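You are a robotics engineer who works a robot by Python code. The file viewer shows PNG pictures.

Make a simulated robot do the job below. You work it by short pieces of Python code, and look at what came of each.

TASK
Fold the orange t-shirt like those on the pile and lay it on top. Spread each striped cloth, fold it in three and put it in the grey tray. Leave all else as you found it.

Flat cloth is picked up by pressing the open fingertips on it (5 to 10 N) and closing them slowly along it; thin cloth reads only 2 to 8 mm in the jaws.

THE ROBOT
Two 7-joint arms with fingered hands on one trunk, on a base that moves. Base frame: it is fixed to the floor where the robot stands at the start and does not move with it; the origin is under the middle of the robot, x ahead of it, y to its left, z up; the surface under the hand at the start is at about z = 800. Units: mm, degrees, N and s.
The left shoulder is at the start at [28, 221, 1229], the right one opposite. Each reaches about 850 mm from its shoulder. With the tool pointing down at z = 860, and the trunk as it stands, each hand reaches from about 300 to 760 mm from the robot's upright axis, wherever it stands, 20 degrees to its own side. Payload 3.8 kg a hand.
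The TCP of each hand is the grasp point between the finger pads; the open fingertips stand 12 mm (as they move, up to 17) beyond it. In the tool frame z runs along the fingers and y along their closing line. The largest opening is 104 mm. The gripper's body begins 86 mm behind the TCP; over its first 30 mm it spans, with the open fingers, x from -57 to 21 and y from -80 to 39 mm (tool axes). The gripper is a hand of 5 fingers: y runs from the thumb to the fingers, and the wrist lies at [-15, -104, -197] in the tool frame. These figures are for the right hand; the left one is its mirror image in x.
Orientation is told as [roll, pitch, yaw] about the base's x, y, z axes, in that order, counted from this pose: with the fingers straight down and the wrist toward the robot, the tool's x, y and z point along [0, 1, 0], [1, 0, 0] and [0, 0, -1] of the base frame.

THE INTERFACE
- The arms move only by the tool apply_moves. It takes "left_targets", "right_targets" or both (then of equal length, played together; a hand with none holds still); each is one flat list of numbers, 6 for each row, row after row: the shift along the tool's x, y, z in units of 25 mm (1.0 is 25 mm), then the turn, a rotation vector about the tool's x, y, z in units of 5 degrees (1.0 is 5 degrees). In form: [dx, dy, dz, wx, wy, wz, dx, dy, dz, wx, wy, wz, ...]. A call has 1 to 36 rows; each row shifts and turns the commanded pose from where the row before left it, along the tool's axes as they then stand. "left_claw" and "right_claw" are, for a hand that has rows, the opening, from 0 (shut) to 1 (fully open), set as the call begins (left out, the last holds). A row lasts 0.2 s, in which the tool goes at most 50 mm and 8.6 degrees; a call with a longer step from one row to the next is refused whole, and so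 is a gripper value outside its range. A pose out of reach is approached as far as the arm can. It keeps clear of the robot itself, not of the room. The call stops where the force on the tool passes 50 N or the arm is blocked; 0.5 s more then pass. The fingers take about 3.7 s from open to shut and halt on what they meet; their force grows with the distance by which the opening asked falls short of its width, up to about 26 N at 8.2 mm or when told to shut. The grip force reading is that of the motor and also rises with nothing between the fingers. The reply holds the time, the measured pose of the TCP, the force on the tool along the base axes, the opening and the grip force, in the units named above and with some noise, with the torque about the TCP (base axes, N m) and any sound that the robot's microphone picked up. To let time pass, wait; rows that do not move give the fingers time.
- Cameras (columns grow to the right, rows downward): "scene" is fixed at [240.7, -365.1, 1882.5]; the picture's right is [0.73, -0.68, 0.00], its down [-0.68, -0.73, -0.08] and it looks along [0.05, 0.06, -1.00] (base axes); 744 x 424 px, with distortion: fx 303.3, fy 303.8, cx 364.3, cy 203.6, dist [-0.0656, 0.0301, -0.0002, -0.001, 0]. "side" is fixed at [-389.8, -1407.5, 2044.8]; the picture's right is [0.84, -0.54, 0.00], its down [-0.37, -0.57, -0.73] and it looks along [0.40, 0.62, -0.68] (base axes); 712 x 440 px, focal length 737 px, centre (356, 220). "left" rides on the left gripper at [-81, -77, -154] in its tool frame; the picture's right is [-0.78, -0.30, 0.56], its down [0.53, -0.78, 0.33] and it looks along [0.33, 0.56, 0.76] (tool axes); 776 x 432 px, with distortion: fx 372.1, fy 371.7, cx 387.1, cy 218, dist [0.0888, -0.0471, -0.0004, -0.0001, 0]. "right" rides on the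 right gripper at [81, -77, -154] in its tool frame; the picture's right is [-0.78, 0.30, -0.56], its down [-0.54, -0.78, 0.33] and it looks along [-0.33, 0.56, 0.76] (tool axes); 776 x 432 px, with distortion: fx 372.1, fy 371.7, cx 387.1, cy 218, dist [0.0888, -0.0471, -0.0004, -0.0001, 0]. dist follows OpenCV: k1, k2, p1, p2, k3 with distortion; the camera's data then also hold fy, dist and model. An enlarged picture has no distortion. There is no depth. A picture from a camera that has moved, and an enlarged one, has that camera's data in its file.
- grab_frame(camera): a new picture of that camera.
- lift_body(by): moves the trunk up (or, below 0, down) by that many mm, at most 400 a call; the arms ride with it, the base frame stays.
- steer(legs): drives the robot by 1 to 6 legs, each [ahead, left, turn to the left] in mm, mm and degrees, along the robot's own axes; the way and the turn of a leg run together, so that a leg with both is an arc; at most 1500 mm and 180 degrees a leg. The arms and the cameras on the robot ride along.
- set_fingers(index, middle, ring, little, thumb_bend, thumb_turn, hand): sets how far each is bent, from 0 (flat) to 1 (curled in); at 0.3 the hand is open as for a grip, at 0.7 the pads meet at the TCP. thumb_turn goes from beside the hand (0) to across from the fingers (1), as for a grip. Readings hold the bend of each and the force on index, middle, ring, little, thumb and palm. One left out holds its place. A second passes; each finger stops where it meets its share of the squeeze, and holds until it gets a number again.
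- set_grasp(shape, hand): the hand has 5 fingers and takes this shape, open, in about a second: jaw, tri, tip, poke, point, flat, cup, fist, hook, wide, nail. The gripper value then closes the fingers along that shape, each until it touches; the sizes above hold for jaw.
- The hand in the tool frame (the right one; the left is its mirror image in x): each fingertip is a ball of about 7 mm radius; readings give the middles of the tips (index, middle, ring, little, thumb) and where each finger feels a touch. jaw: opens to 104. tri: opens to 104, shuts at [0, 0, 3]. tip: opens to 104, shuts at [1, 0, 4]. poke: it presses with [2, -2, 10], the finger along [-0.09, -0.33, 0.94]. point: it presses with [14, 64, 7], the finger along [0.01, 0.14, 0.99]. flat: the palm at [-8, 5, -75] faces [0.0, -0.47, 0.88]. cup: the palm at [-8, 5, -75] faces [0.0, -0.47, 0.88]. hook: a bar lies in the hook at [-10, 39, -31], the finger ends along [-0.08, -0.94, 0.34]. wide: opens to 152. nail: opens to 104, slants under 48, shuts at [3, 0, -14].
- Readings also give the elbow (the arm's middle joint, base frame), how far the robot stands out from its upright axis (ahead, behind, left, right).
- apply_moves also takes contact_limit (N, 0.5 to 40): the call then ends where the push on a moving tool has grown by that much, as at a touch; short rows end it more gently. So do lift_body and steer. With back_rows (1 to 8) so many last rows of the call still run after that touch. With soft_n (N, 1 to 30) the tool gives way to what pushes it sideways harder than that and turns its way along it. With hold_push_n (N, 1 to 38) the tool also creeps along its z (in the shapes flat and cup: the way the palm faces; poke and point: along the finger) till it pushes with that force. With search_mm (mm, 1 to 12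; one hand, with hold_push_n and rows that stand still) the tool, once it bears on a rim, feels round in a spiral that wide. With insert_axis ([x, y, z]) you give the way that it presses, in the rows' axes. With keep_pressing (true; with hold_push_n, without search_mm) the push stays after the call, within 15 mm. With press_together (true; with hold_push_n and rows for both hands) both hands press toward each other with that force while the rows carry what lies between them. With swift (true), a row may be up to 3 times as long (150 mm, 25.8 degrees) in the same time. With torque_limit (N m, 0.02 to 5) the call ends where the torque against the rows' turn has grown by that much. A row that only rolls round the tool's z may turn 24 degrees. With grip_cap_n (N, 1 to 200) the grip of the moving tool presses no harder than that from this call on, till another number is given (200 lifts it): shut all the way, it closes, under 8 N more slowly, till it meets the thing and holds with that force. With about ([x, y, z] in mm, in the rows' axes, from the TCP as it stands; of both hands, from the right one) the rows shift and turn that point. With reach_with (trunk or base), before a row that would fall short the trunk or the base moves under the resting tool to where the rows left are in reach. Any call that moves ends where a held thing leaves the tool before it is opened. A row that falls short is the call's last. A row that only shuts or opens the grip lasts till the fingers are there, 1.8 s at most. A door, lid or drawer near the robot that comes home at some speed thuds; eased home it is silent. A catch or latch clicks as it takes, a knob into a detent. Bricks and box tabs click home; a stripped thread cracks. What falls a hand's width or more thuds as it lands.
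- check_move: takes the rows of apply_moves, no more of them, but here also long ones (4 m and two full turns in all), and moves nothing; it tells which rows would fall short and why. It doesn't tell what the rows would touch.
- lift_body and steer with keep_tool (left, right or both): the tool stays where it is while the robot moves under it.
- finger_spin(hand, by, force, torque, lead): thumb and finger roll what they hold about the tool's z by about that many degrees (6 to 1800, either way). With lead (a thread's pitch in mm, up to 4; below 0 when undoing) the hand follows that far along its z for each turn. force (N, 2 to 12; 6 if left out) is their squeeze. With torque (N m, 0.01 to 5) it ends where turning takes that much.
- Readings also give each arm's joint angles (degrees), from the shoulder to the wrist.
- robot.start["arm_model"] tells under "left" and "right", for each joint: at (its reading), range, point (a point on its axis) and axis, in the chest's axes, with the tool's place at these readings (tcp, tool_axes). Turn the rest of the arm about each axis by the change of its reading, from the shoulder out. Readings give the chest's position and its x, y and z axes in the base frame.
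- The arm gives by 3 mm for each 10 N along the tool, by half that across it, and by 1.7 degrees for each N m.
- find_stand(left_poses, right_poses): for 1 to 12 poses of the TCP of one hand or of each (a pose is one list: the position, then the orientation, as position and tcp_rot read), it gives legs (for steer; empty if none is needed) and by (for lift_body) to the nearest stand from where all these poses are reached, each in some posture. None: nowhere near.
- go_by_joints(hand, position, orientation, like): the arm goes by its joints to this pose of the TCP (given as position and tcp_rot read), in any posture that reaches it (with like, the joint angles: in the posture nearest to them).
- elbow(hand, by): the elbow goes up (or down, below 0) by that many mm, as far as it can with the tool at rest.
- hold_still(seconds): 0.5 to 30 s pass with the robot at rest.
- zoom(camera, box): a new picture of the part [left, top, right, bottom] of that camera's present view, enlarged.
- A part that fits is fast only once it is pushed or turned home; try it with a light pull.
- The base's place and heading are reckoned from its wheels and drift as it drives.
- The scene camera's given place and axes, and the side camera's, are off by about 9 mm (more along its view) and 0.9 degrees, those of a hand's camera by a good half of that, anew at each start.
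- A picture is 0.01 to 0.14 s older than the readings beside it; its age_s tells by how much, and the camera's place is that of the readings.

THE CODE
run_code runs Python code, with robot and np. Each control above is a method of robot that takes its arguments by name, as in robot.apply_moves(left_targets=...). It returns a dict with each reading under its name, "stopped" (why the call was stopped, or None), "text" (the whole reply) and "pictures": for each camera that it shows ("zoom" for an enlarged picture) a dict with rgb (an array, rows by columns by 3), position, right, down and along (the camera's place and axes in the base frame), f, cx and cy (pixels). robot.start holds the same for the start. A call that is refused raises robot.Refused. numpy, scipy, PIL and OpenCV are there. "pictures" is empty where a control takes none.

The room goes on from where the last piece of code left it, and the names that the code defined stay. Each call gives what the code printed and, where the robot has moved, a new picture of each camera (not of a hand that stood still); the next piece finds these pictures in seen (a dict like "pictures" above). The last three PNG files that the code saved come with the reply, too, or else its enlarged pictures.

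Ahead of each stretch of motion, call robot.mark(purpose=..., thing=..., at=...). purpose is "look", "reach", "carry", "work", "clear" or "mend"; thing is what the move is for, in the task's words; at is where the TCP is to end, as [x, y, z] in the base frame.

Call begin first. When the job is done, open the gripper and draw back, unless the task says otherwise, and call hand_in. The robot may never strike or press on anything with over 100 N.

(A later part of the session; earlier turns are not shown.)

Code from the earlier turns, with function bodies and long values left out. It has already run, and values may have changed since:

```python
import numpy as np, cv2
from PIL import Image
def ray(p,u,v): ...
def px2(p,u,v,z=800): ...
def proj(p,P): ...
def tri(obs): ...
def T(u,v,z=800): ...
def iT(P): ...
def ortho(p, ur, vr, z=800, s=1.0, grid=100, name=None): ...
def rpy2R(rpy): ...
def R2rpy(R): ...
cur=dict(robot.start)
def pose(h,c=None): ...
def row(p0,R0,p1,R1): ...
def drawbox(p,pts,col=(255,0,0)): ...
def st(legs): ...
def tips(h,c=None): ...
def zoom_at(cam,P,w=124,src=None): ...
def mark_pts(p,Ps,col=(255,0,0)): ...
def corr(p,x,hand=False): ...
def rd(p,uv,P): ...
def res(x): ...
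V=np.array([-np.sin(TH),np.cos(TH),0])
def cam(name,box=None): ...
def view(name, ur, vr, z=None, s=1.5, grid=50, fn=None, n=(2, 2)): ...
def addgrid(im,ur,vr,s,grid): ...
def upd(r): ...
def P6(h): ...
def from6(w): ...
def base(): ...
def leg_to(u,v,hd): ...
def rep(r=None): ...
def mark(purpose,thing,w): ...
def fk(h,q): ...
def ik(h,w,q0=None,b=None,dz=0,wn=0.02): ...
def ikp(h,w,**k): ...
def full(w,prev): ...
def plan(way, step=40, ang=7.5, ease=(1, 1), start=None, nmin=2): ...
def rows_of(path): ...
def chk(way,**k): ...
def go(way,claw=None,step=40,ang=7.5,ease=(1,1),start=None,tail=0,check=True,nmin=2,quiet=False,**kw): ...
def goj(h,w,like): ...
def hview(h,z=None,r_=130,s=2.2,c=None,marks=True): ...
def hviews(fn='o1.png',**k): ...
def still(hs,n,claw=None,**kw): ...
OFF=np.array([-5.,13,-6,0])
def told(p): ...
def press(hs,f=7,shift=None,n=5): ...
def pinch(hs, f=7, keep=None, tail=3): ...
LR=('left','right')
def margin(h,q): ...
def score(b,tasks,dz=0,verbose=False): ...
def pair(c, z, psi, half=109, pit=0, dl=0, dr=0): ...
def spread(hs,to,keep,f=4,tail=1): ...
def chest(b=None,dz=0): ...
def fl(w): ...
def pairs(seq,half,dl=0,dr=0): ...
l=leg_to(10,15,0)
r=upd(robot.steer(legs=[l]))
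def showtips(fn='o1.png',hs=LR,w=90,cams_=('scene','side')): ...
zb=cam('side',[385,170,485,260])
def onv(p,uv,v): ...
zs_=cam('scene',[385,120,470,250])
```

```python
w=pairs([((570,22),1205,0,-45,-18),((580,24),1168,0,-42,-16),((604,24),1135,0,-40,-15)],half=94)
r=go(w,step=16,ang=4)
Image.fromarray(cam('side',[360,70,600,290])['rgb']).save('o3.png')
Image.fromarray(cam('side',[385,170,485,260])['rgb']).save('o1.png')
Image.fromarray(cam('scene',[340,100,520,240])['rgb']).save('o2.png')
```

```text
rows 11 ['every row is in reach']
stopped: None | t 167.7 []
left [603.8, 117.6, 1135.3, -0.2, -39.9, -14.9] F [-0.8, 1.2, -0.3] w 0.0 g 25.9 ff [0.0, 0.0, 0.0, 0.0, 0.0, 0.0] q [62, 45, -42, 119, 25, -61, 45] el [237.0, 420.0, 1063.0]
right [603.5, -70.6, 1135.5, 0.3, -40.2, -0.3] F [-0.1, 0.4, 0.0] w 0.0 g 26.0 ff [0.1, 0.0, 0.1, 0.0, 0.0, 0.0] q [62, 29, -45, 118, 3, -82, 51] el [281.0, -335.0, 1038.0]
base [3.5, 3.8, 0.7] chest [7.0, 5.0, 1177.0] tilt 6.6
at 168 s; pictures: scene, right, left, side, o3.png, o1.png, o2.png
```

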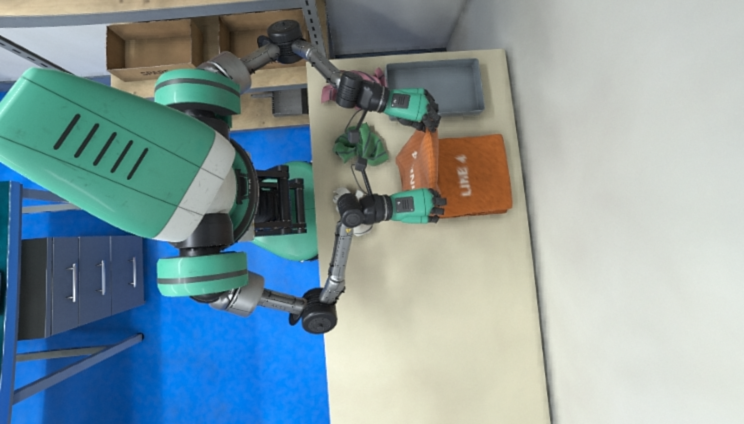

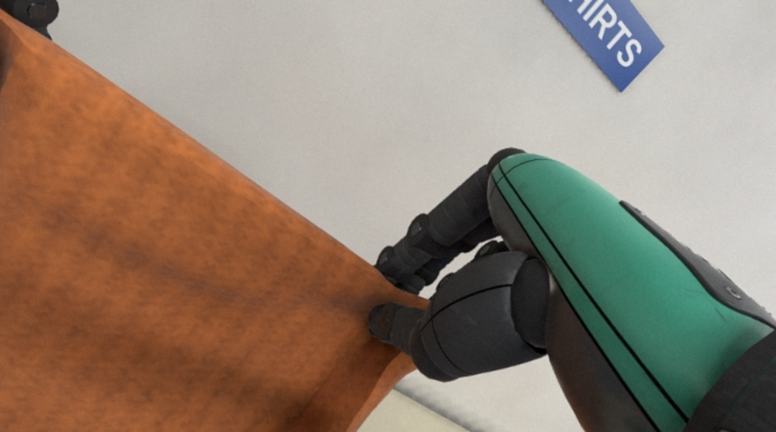

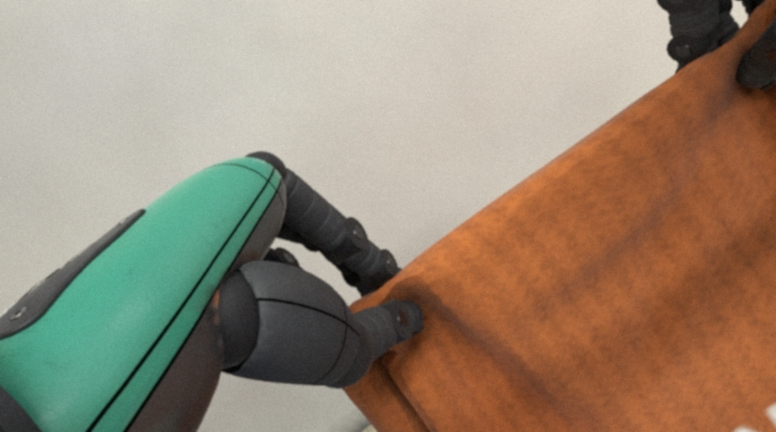

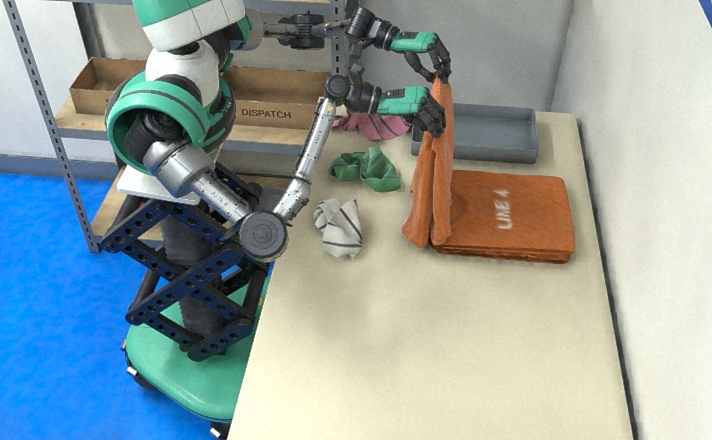

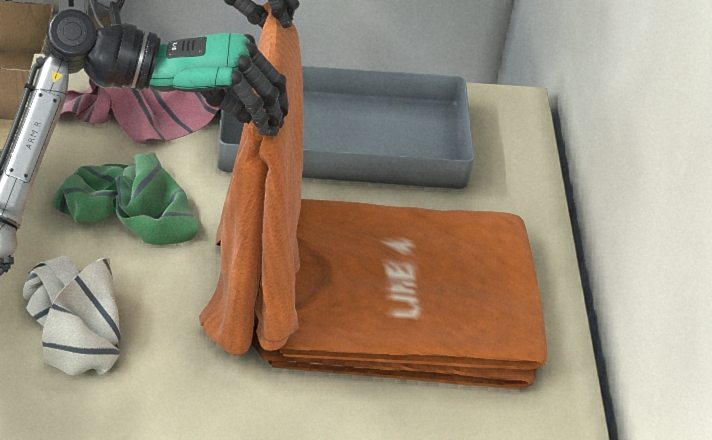

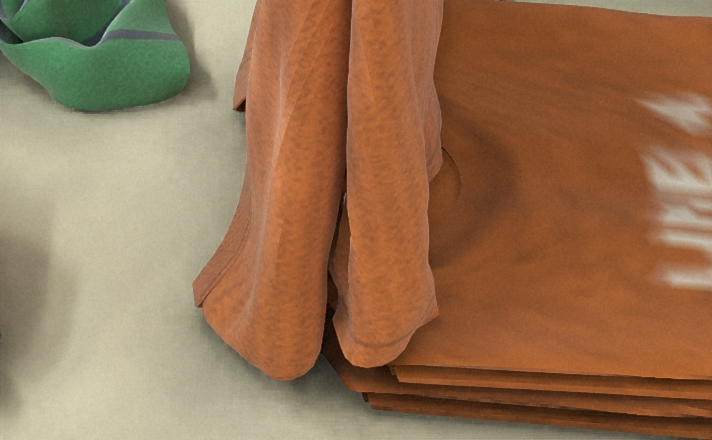

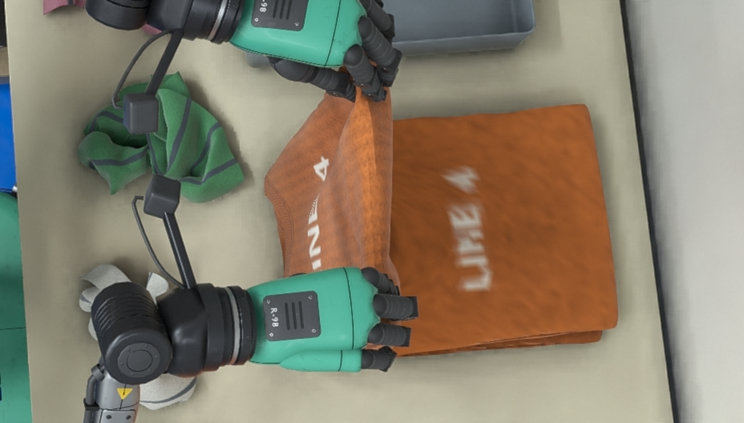

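```python
w=pairs([((672,24),1078,0,-38,-14),((745,24),1018,0,-35,-12)],half=94)
r=go(w,step=22,ang=4)
Image.fromarray(cam('side',[360,70,600,290])['rgb']).save('o3.png')
```

```text
rows 11 ['every row is in reach']
stopped: None | t 170.9 []
left [745.4, 118.0, 1018.1, 0.3, -35.2, -12.3] F [-0.8, 1.3, -0.2] w 0.0 g 25.9 ff [0.0, 0.0, 0.0, 0.0, 0.1, 0.0] q [65, 28, -51, 80, 20, -41, 38] el [283.0, 347.0, 1050.0]
right [744.7, -70.5, 1017.8, -0.3, -35.0, 0.3] F [0.1, 0.5, 0.0] w 0.0 g 26.0 ff [0.1, 0.1, 0.0, 0.1, 0.0, 0.0] q [64, 19, -49, 79, 0, -56, 52] el [299.0, -286.0, 1035.0]
base [3.5, 3.8, 0.7] chest [8.0, 5.0, 1177.0] tilt 6.6
at 171 s; pictures: scene, right, left, side, o3.png
```

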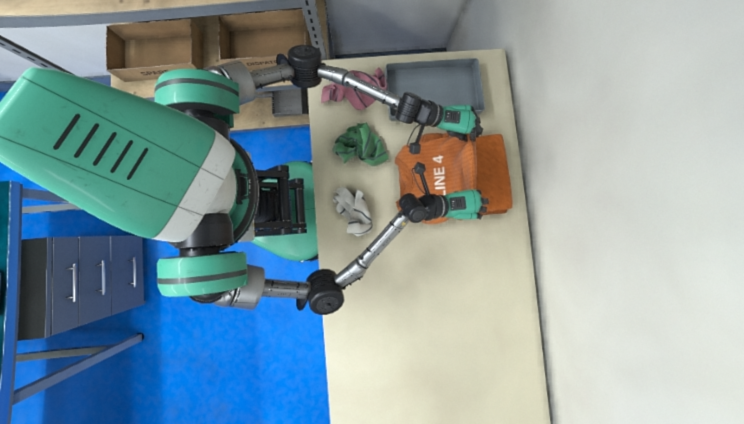

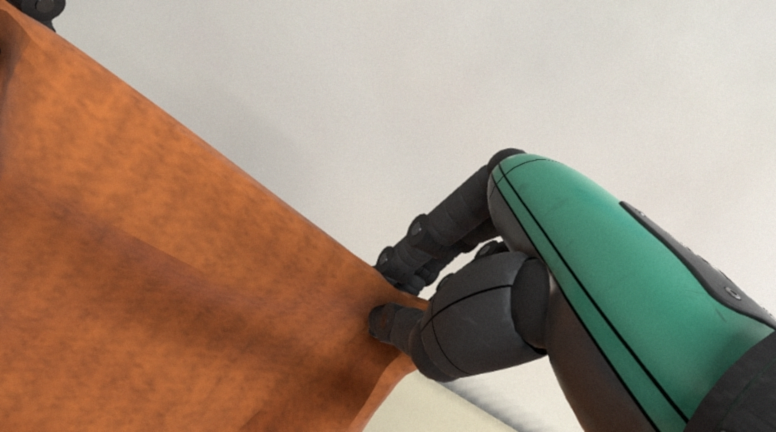

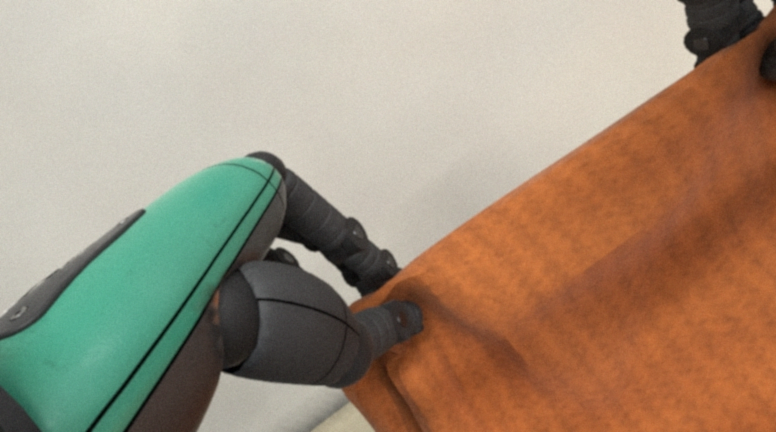

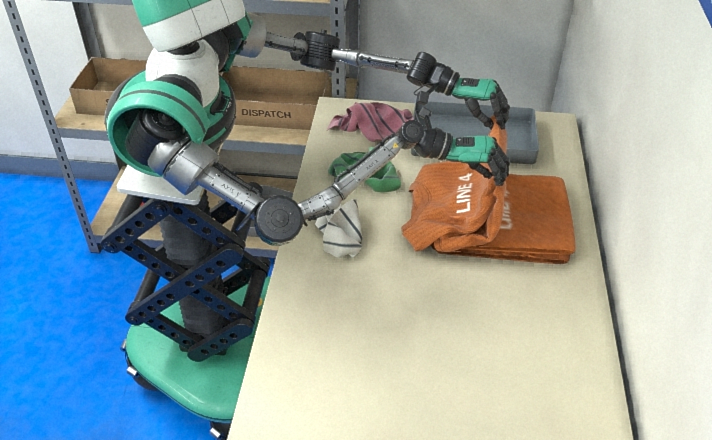

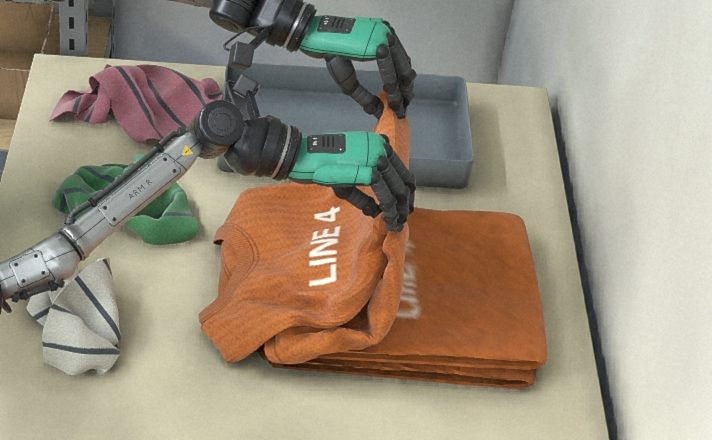

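```python
r=upd(robot.lift_body(by=-62,keep_tool='both'));rep(r)
zk=told(cam('side',[90,170,310,330]));Image.fromarray(zk['rgb']).save('o3.png')
zk2=told(cam('scene',[230,130,340,260]));Image.fromarray(zk2['rgb']).save('o2.png')
```

```text
stopped: None | t 173.3 []
left [744.8, 118.1, 1020.0, 0.2, -35.4, -12.1] F [-0.3, 1.2, -0.3] w 0.0 g 26.1 ff [0.0, 0.0, 0.0, 0.0, 0.0, 0.0] q [74, 30, -48, 87, 25, -51, 36] el [308.0, 358.0, 1002.0]
right [744.1, -70.1, 1019.3, -0.2, -35.1, 0.2] F [-0.1, 0.4, -0.3] w 0.0 g 26.0 ff [0.0, 0.0, 0.0, 0.0, 0.0, 0.0] q [72, 20, -46, 87, 6, -65, 47] el [328.0, -293.0, 986.0]
base [3.5, 3.8, 0.7] chest [29.0, 6.0, 1112.0] tilt 10.9
at 174 s; pictures: scene, side, o3.png, o2.png
```

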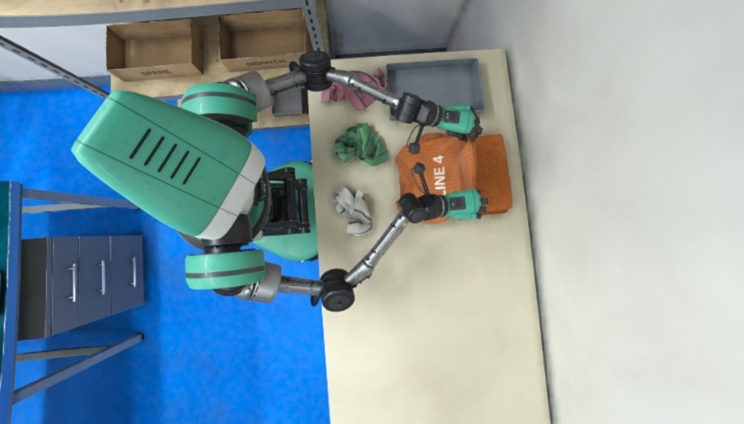

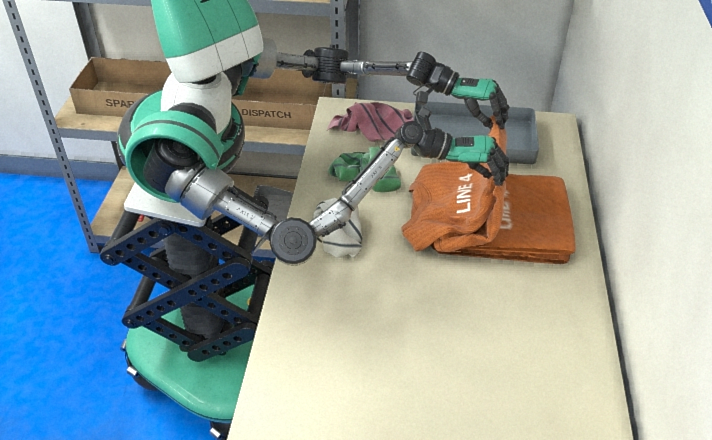

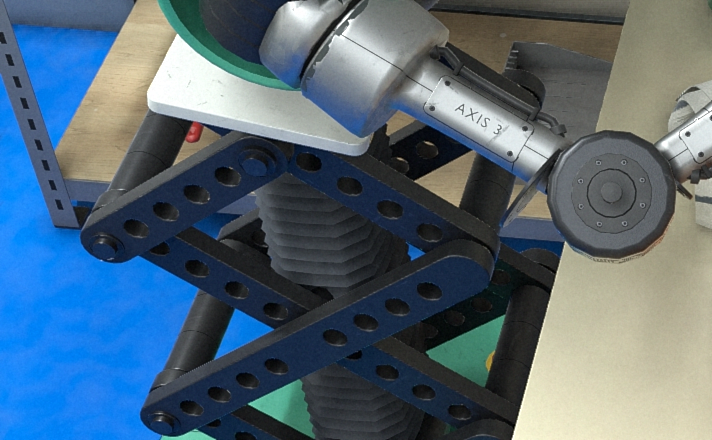

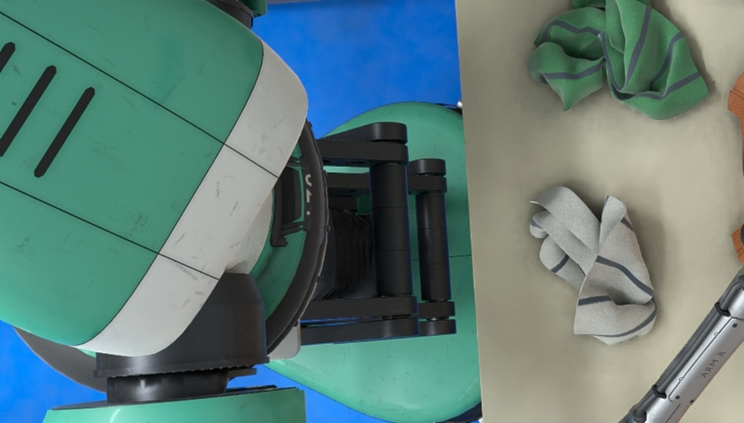

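```python
X,e=tri([(zk,468,268),(zk2,400,338)]);k=iT(X);print('knee',k.round(),e)
for n,uv in dict(top=(257,160),rear=(103,246),kneetop=(470,240),kneefront=(497,268),linktop=(400,186),linktop2=(330,152),plateFR=(368,150)).items(): print(n,onv(zk,uv,k[1]).round())
print('plate',iT(tri([(zk,368,143),(zk2,298,355)])[0]).round())
tasks=[]
for c_,zz,pit in [((860,24),930,-30),((945,24),858,-28),((945,24),858,-38)]:
    a,b=pair(c_,zz,0,half=94,pit=pit,dl=-12);tasks+=[('left',fl(a)),('right',fl(b))]
for u0 in (100,115,130): print(u0,score((u0,20,0),tasks))
```

```text
knee [ 154. -122.  709.] [0.629165121354788, 0.6291651213547748]
top [ -20. -122.  825.]
rear [-190. -122.  697.]
kneetop [ 160. -122.  746.]
kneefront [ 181. -122.  712.]
linktop [ 104. -122.  807.]
linktop2 [  47. -122.  842.]
plateFR [  82. -122.  848.]
plate [  87. -131.  865.]
100 [33. 28.  5.  4. 16. 15.]
115 [34. 29. 20. 19. 27. 22.]
130 [35. 30. 27. 23. 28. 24.]
at 174 s; pictures: none, as the robot has not moved
```

```python
l=leg_to(116,14,0);print(l)
r=upd(robot.steer(legs=[l],keep_tool='both'));rep(r)
if not r['stopped']:
    w=pairs([((825,24),952,0,-32,-13),((895,24),893,0,-30,-13),((925,24),872,0,-28,-13)],half=94)
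    r=go(w,step=20,ang=4)
Image.fromarray(cam('side',[380,110,600,290])['rgb']).save('o3.png')
_=view('scene',(480,1020),(-200,250),z=850,s=1.6,fn='o2.png')
```

```text
[112.5875412059869, 9.45303981263963, -0.7444741286719889]
stopped: None | t 176.8 []
left [744.7, 117.3, 1018.5, 0.4, -35.2, -12.3] F [-0.6, 1.0, -0.2] w 0.0 g 25.9 ff [0.0, 0.0, 0.0, 0.0, 0.0, 0.0] q [63, 42, -44, 116, 20, -64, 46] el [377.0, 413.0, 979.0]
right [743.6, -71.7, 1017.7, -0.3, -34.6, 0.2] F [0.2, 0.3, -0.1] w 0.0 g 25.9 ff [0.1, 0.0, 0.1, 0.0, 0.1, 0.0] q [62, 29, -45, 115, 5, -80, 51] el [400.0, -332.0, 957.0]
base [113.6, 12.7, -0.1] chest [141.0, 14.0, 1112.0] tilt 10.9
rows 14 ['every row is in reach']
stopped: None | t 180.4 []
left [924.3, 117.9, 872.2, 0.3, -28.3, -13.3] F [-0.8, 1.5, 0.2] w 0.0 g 26.0 ff [0.1, 0.0, 0.0, 0.1, 0.1, 0.0] q [74, 17, -54, 54, 30, -32, 26] el [442.0, 299.0, 990.0]
right [924.2, -70.1, 872.1, 0.2, -28.0, 0.0] F [-0.3, 0.3, 0.2] w 0.0 g 26.0 ff [0.1, 0.0, 0.1, 0.0, 0.0, 0.0] q [72, 9, -49, 52, 4, -43, 47] el [444.0, -231.0, 982.0]
base [113.6, 12.7, -0.1] chest [140.0, 14.0, 1113.0] tilt 10.9
at 180 s; pictures: scene, right, left, side, o3.png, o2.png
```

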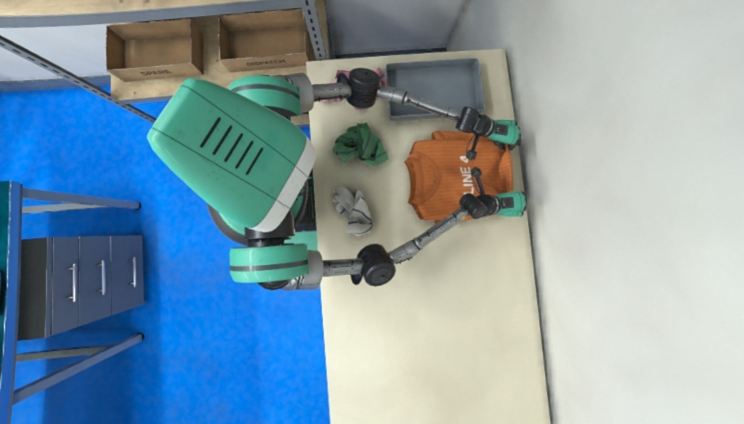

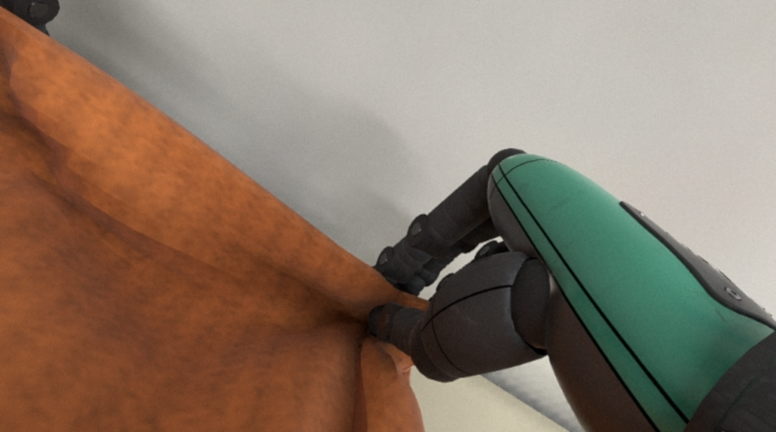

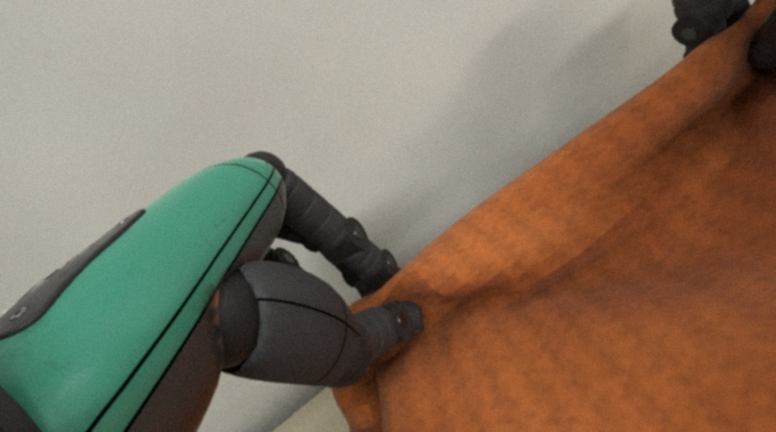

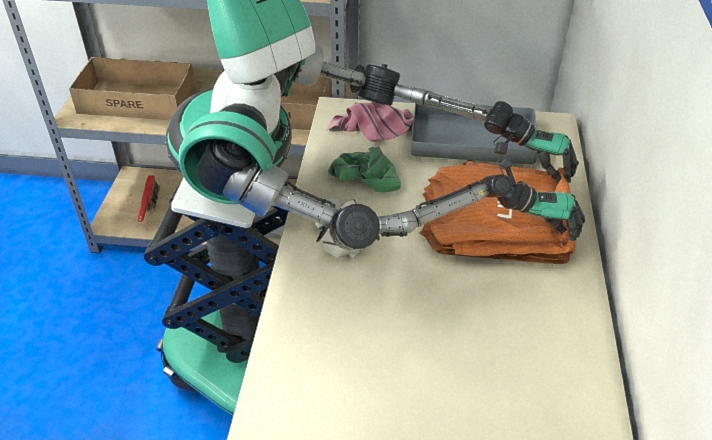

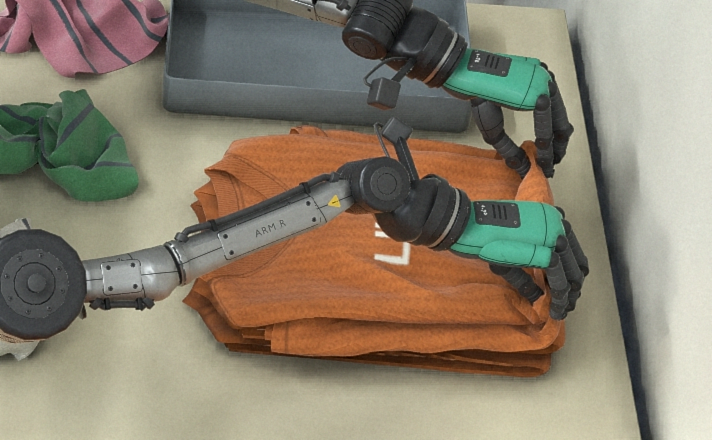

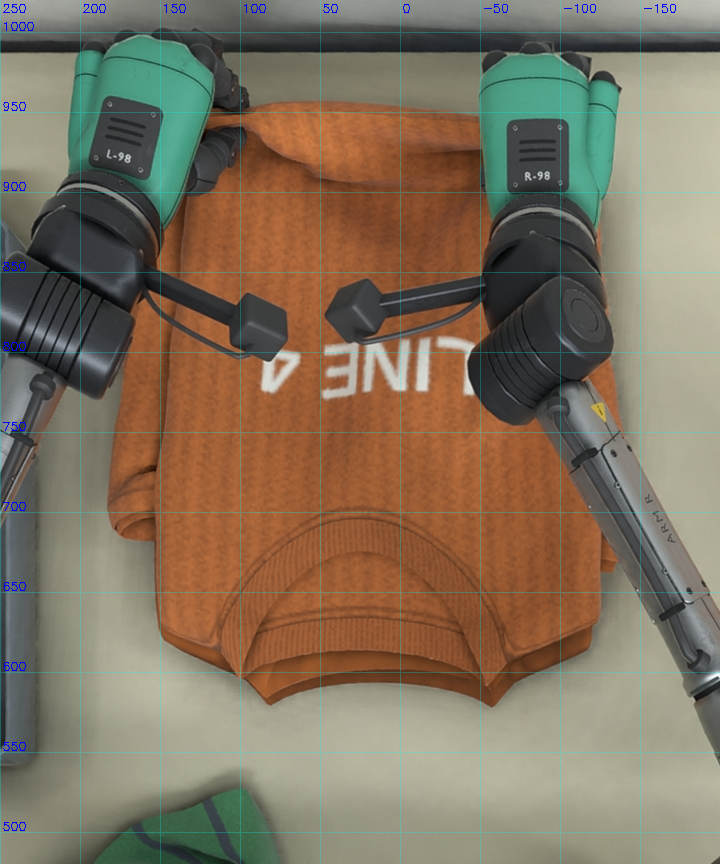

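```python
w=pairs([((924,24),864,0,-24,-13)],half=95)
r=go(w,step=10,quiet=True)
mark('clear','orange t-shirt',(880,-100,960))
r=still(LR,3,claw={'left':0.28,'right':0.28})
w=pairs([((945,24),872,0,-32,-12),((945,24),905,0,-36,-12),((880,24),975,0,-30,-12)],half=96)
w['right'][-1]=(840,-150,975,0,-25,0);w['left'][-1]=(840,200,975,0,-25,0)
r=go(w,step=25)
Image.fromarray(cam('side',[400,140,600,280])['rgb']).save('o3.png')
_=view('scene',(480,1020),(-200,250),z=850,s=1.6,fn='o2.png')
```

```text
rows 3 ['every row is in reach']
rows 11 ['every row is in reach']
stopped: stopped in row 4 (left hand): the held thing left the tool; the commanded pose is now the measured one | t 184.8 []
left [943.2, 120.5, 913.4, 0.1, -35.6, -11.9] F [-0.4, 1.0, 0.5] w 27.1 g 0.1 ff [0.0, 0.0, 0.0, 0.1, 0.0, 0.0] q [74, 17, -50, 54, 22, -28, 30] el [444.0, 296.0, 992.0]
right [943.5, -73.6, 912.5, -0.2, -35.8, 0.2] F [0.0, 0.0, 0.1] w 28.7 g 0.1 ff [0.0, 0.0, 0.0, 0.0, 0.0, 0.0] q [74, 10, -50, 52, -2, -39, 53] el [448.0, -234.0, 989.0]
base [113.6, 12.7, -0.1] chest [141.0, 14.0, 1112.0] tilt 11.0
at 185 s; pictures: scene, right, left, side, o3.png, o2.png
```

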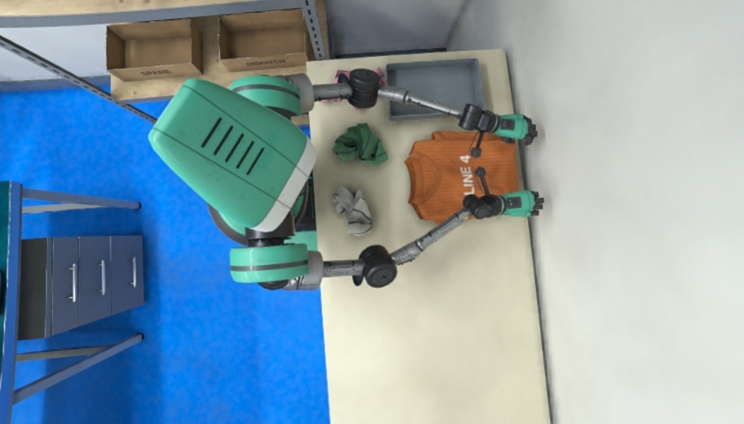

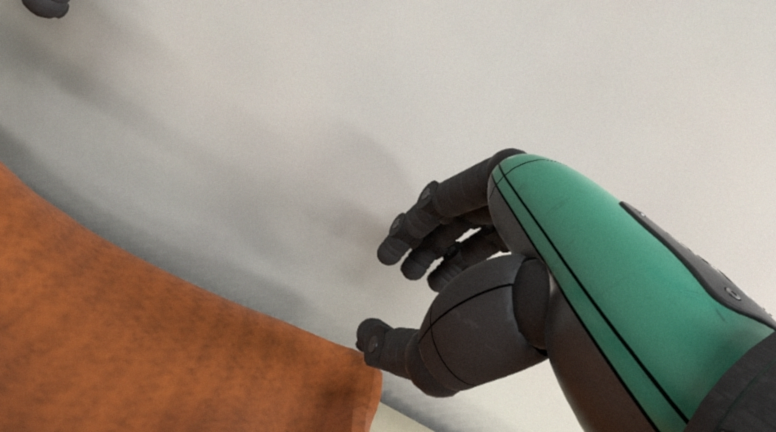

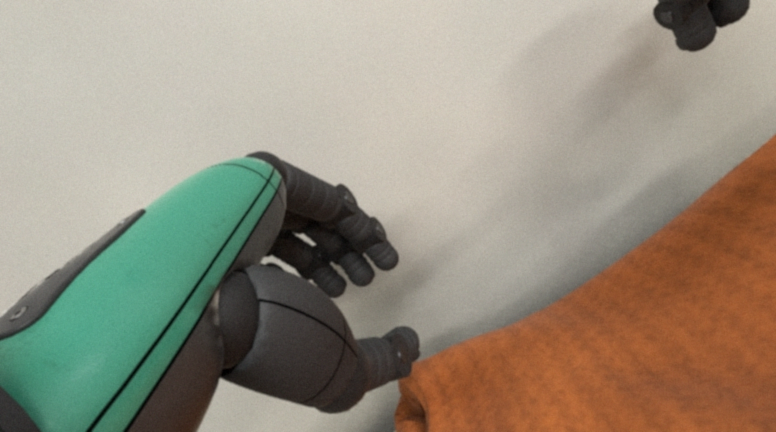

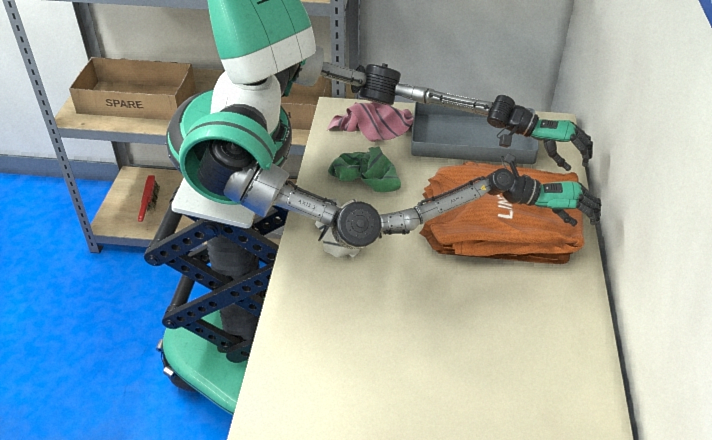

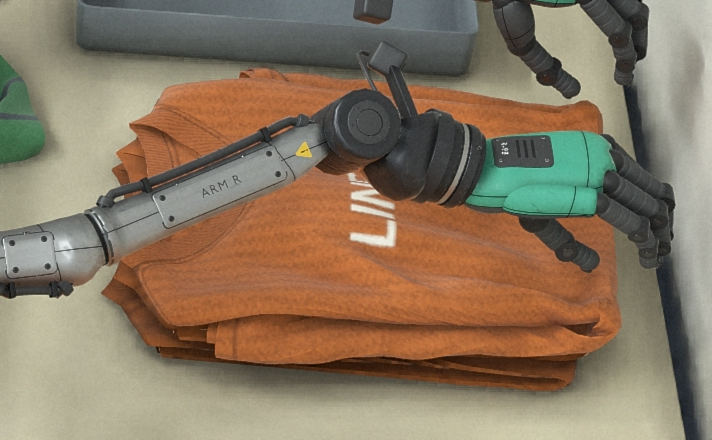

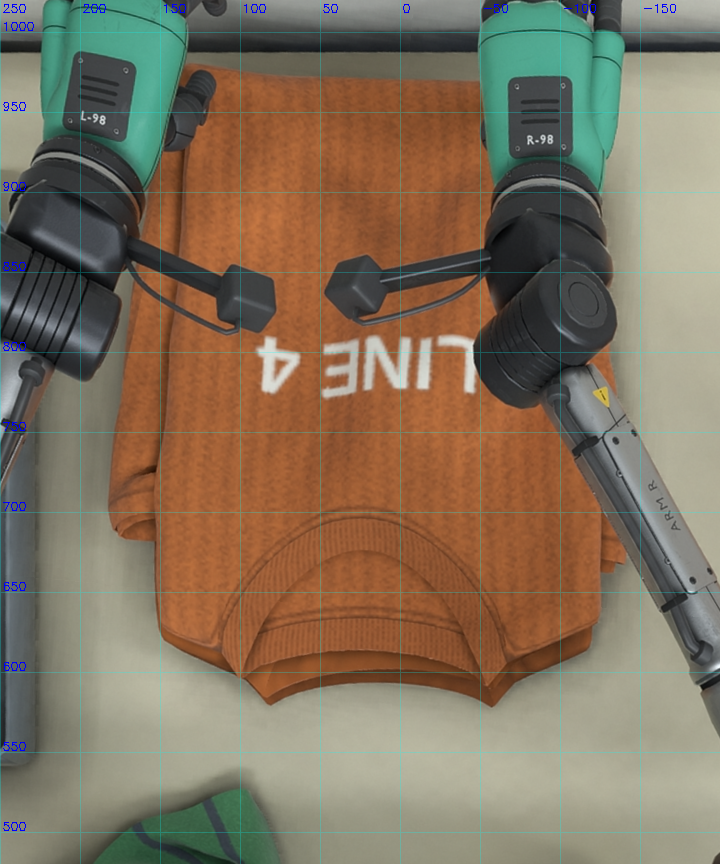

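```python
mark('reach','orange t-shirt',(730,225,900))
r=go({'left':[(880,170,950,0,-25,-8),(740,232,915,0,0,0)],'right':[(880,-120,950,0,-25,0),(720,-175,915,0,0,0)]},claw={'left':0.45,'right':0.45},step=35)
Image.fromarray(cam('side',[400,140,600,280])['rgb']).save('o3.png')
_=view('scene',(520,1020),(-220,270),z=848,s=1.6,fn='o2.png')
```

```text
rows 10 ['every row is in reach']
stopped: None | t 187.4 []
left [739.8, 233.0, 915.7, -0.3, -0.2, -0.1] F [0.1, 0.1, -0.3] w 44.6 g 0.2 ff [0.0, 0.1, 0.0, 0.0, 0.0, 0.0] q [68, 45, -45, 97, 46, -82, 37] el [379.0, 425.0, 1002.0]
right [719.3, -175.2, 915.4, -0.1, -0.1, 0.0] F [0.0, -0.1, 0.5] w 45.9 g 0.1 ff [0.0, 0.0, 0.0, 0.0, 0.0, 0.0] q [63, 40, -40, 103, 40, -88, 38] el [381.0, -379.0, 977.0]
base [113.6, 12.7, -0.1] chest [141.0, 14.0, 1112.0] tilt 10.9
at 187 s; pictures: scene, right, left, side, o3.png, o2.png
```

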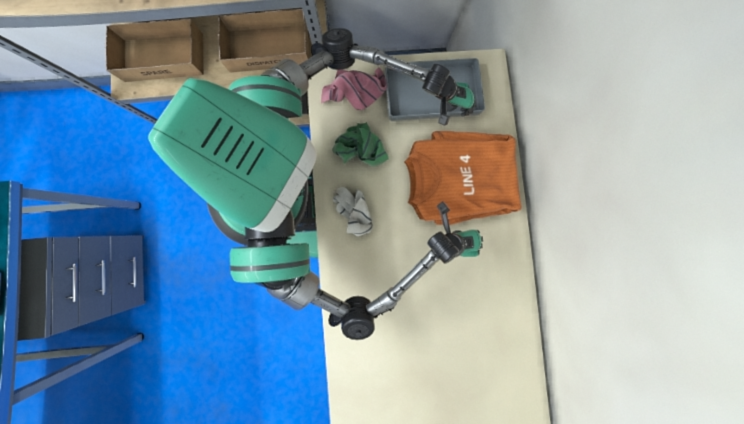

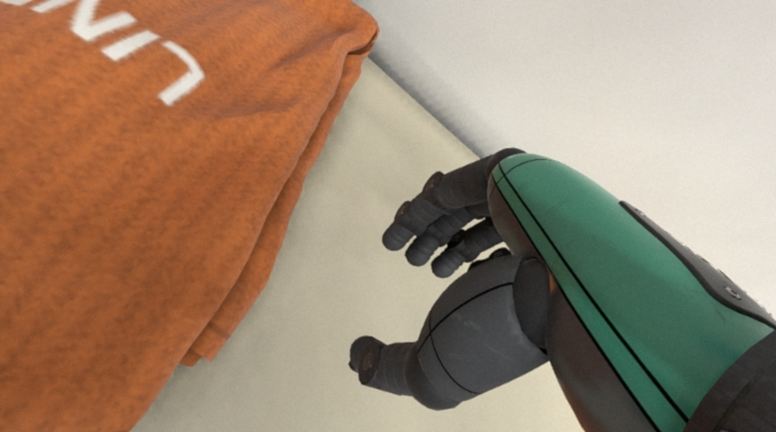

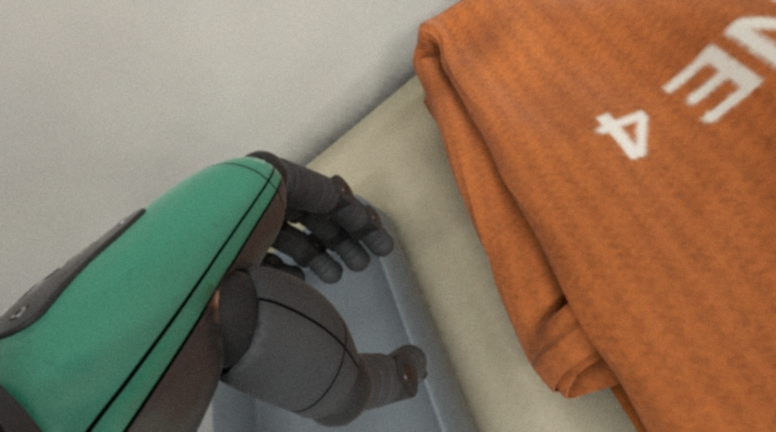

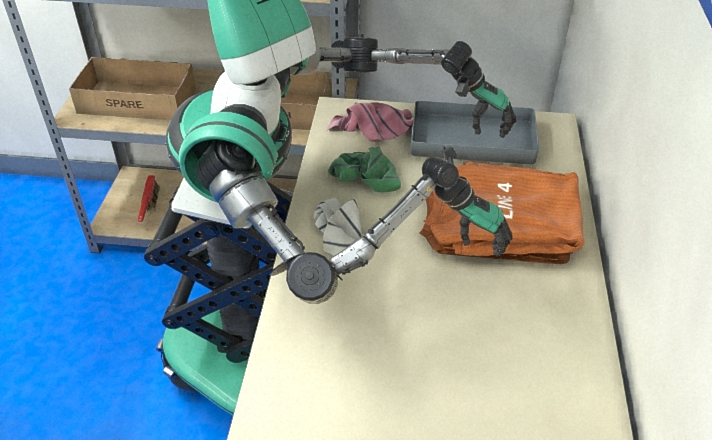

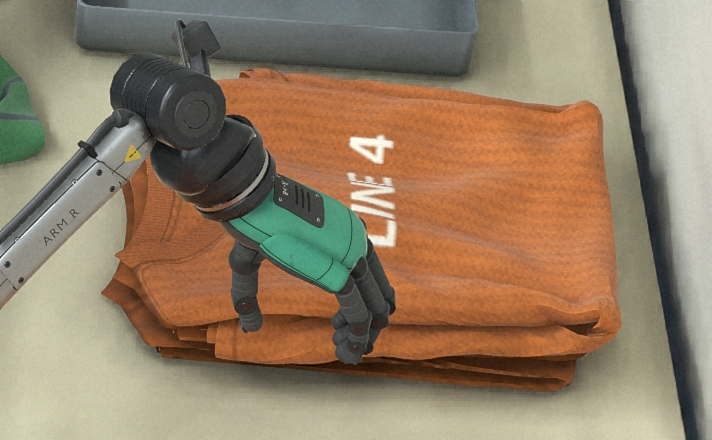

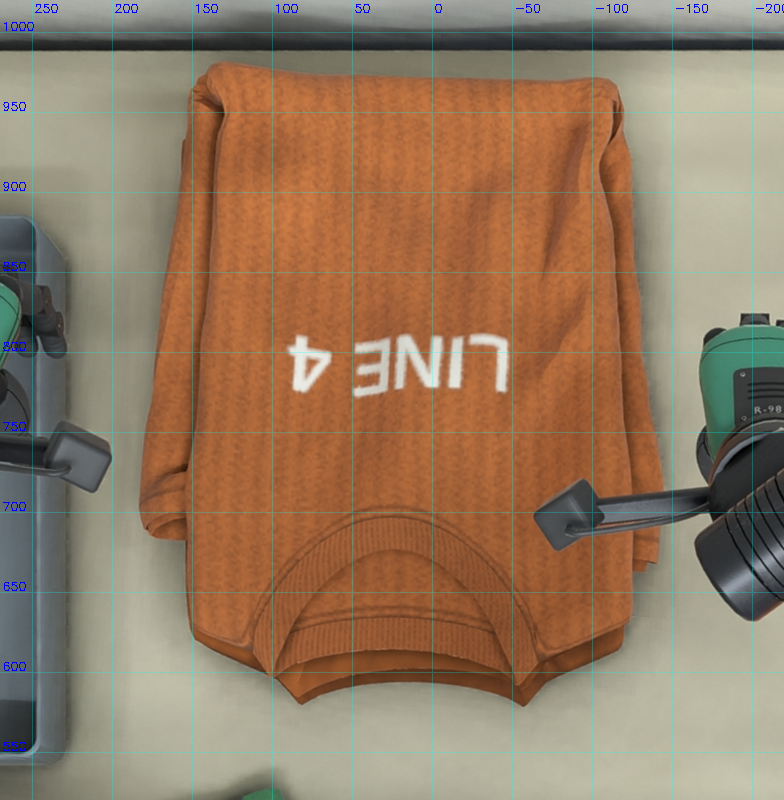

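```python
hviews(z=840,r_=130,s=2.3)
ps=told(cam('scene',[395,115,530,230]));pl=cam('left');pr=cam('right')
Image.fromarray(ps['rgb']).save('o2.png')
print(iT(px2(pl,566,397,z=835)).round(),iT(px2(pl,528,355,z=835)).round(),iT(px2(pr,211,362,z=835)).round(),iT(px2(pr,268,282,z=835)).round())
for uv in [(566,397)]: print(proj(ps,px2(pl,*uv,z=835)),proj(ps,px2(pr,211,362,z=835)))
```

```text
[679. 194. 835.] [703. 201. 835.] [ 668. -130.  835.] [ 720. -135.  835.]
[246.00370193  65.58303334] [268.88348575 401.96842418]
at 187 s; pictures: o1.png, o2.png
```

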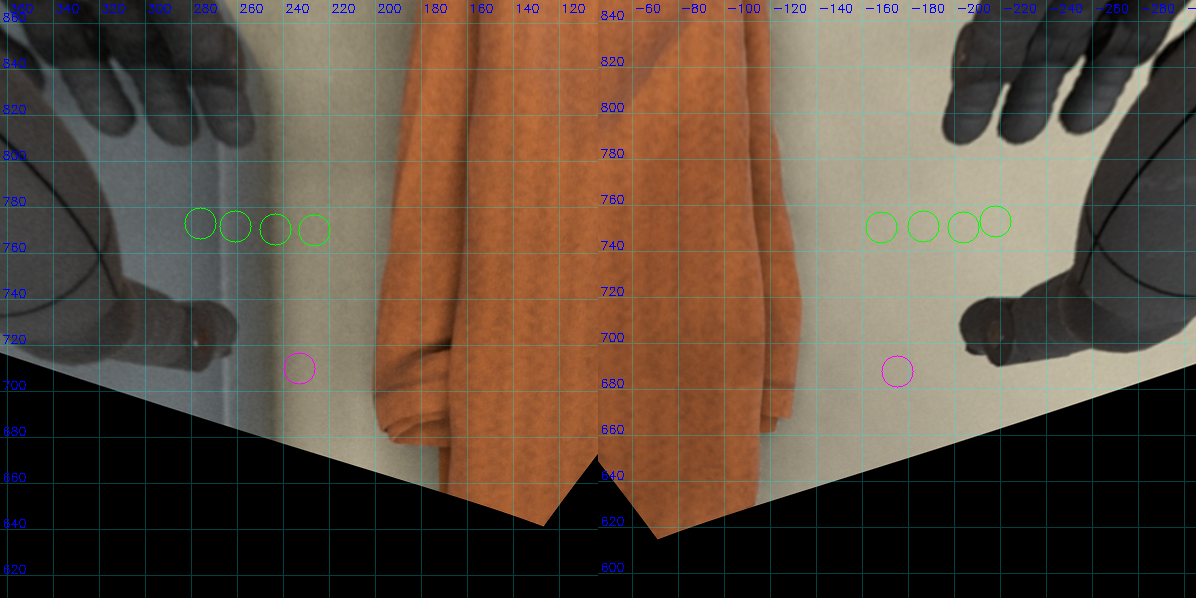

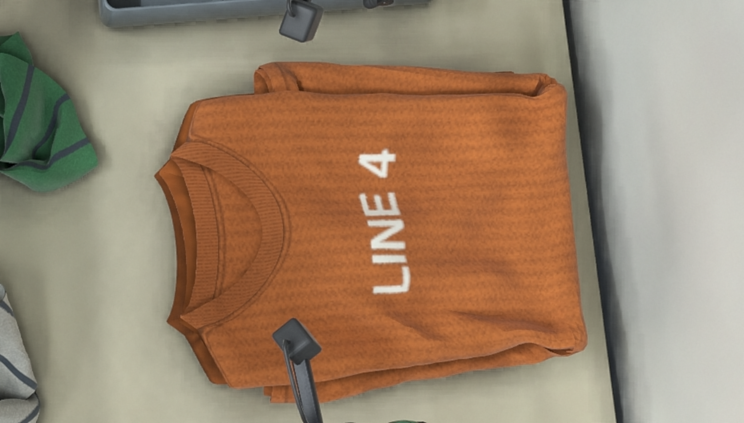

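```python
mark('work','orange t-shirt',(735,172,846))
r=go({'left':[(736,214,875,0,0,5),(735,213,844,0,0,6)],'right':[(722,-150,875,0,0,-5),(720,-148,843,0,0,-6)]},claw={'left':0.55,'right':0.55},step=20,quiet=True)
print(r['stopped'],cur['left_contact_force'],cur['right_contact_force'])
r=go({'left':[(735,172,846,0,0,6)],'right':[(720,-116,846,0,0,-6)]},step=9)
Image.fromarray(cam('side',[400,140,600,280])['rgb']).save('o3.png')
_=view('scene',(520,1020),(-220,270),z=848,s=1.6,fn='o2.png')
```

```text
rows 6 ['every row is in reach']
None [0.4, -0.1, -0.1] [0.0, 0.0, 0.3]
rows 7 ['every row is in reach']
stopped: None | t 191.0 []
left [735.5, 172.8, 847.8, 0.2, -0.2, 6.1] F [2.2, 2.5, 3.1] w 57.1 g 0.1 ff [0.1, 0.1, 0.0, 0.0, 0.0, 0.0] q [64, 36, -51, 97, 32, -82, 50] el [390.0, 388.0, 968.0]
right [719.7, -116.9, 846.2, -0.1, 0.2, -6.3] F [-1.1, -2.2, 0.6] w 56.8 g 0.1 ff [0.0, 0.0, 0.0, 0.0, 0.0, 0.0] q [60, 31, -48, 99, 27, -87, 51] el [389.0, -340.0, 948.0]
base [113.6, 12.7, -0.1] chest [141.0, 14.0, 1112.0] tilt 10.9
at 192 s; pictures: scene, right, left, side, o3.png, o2.png
```

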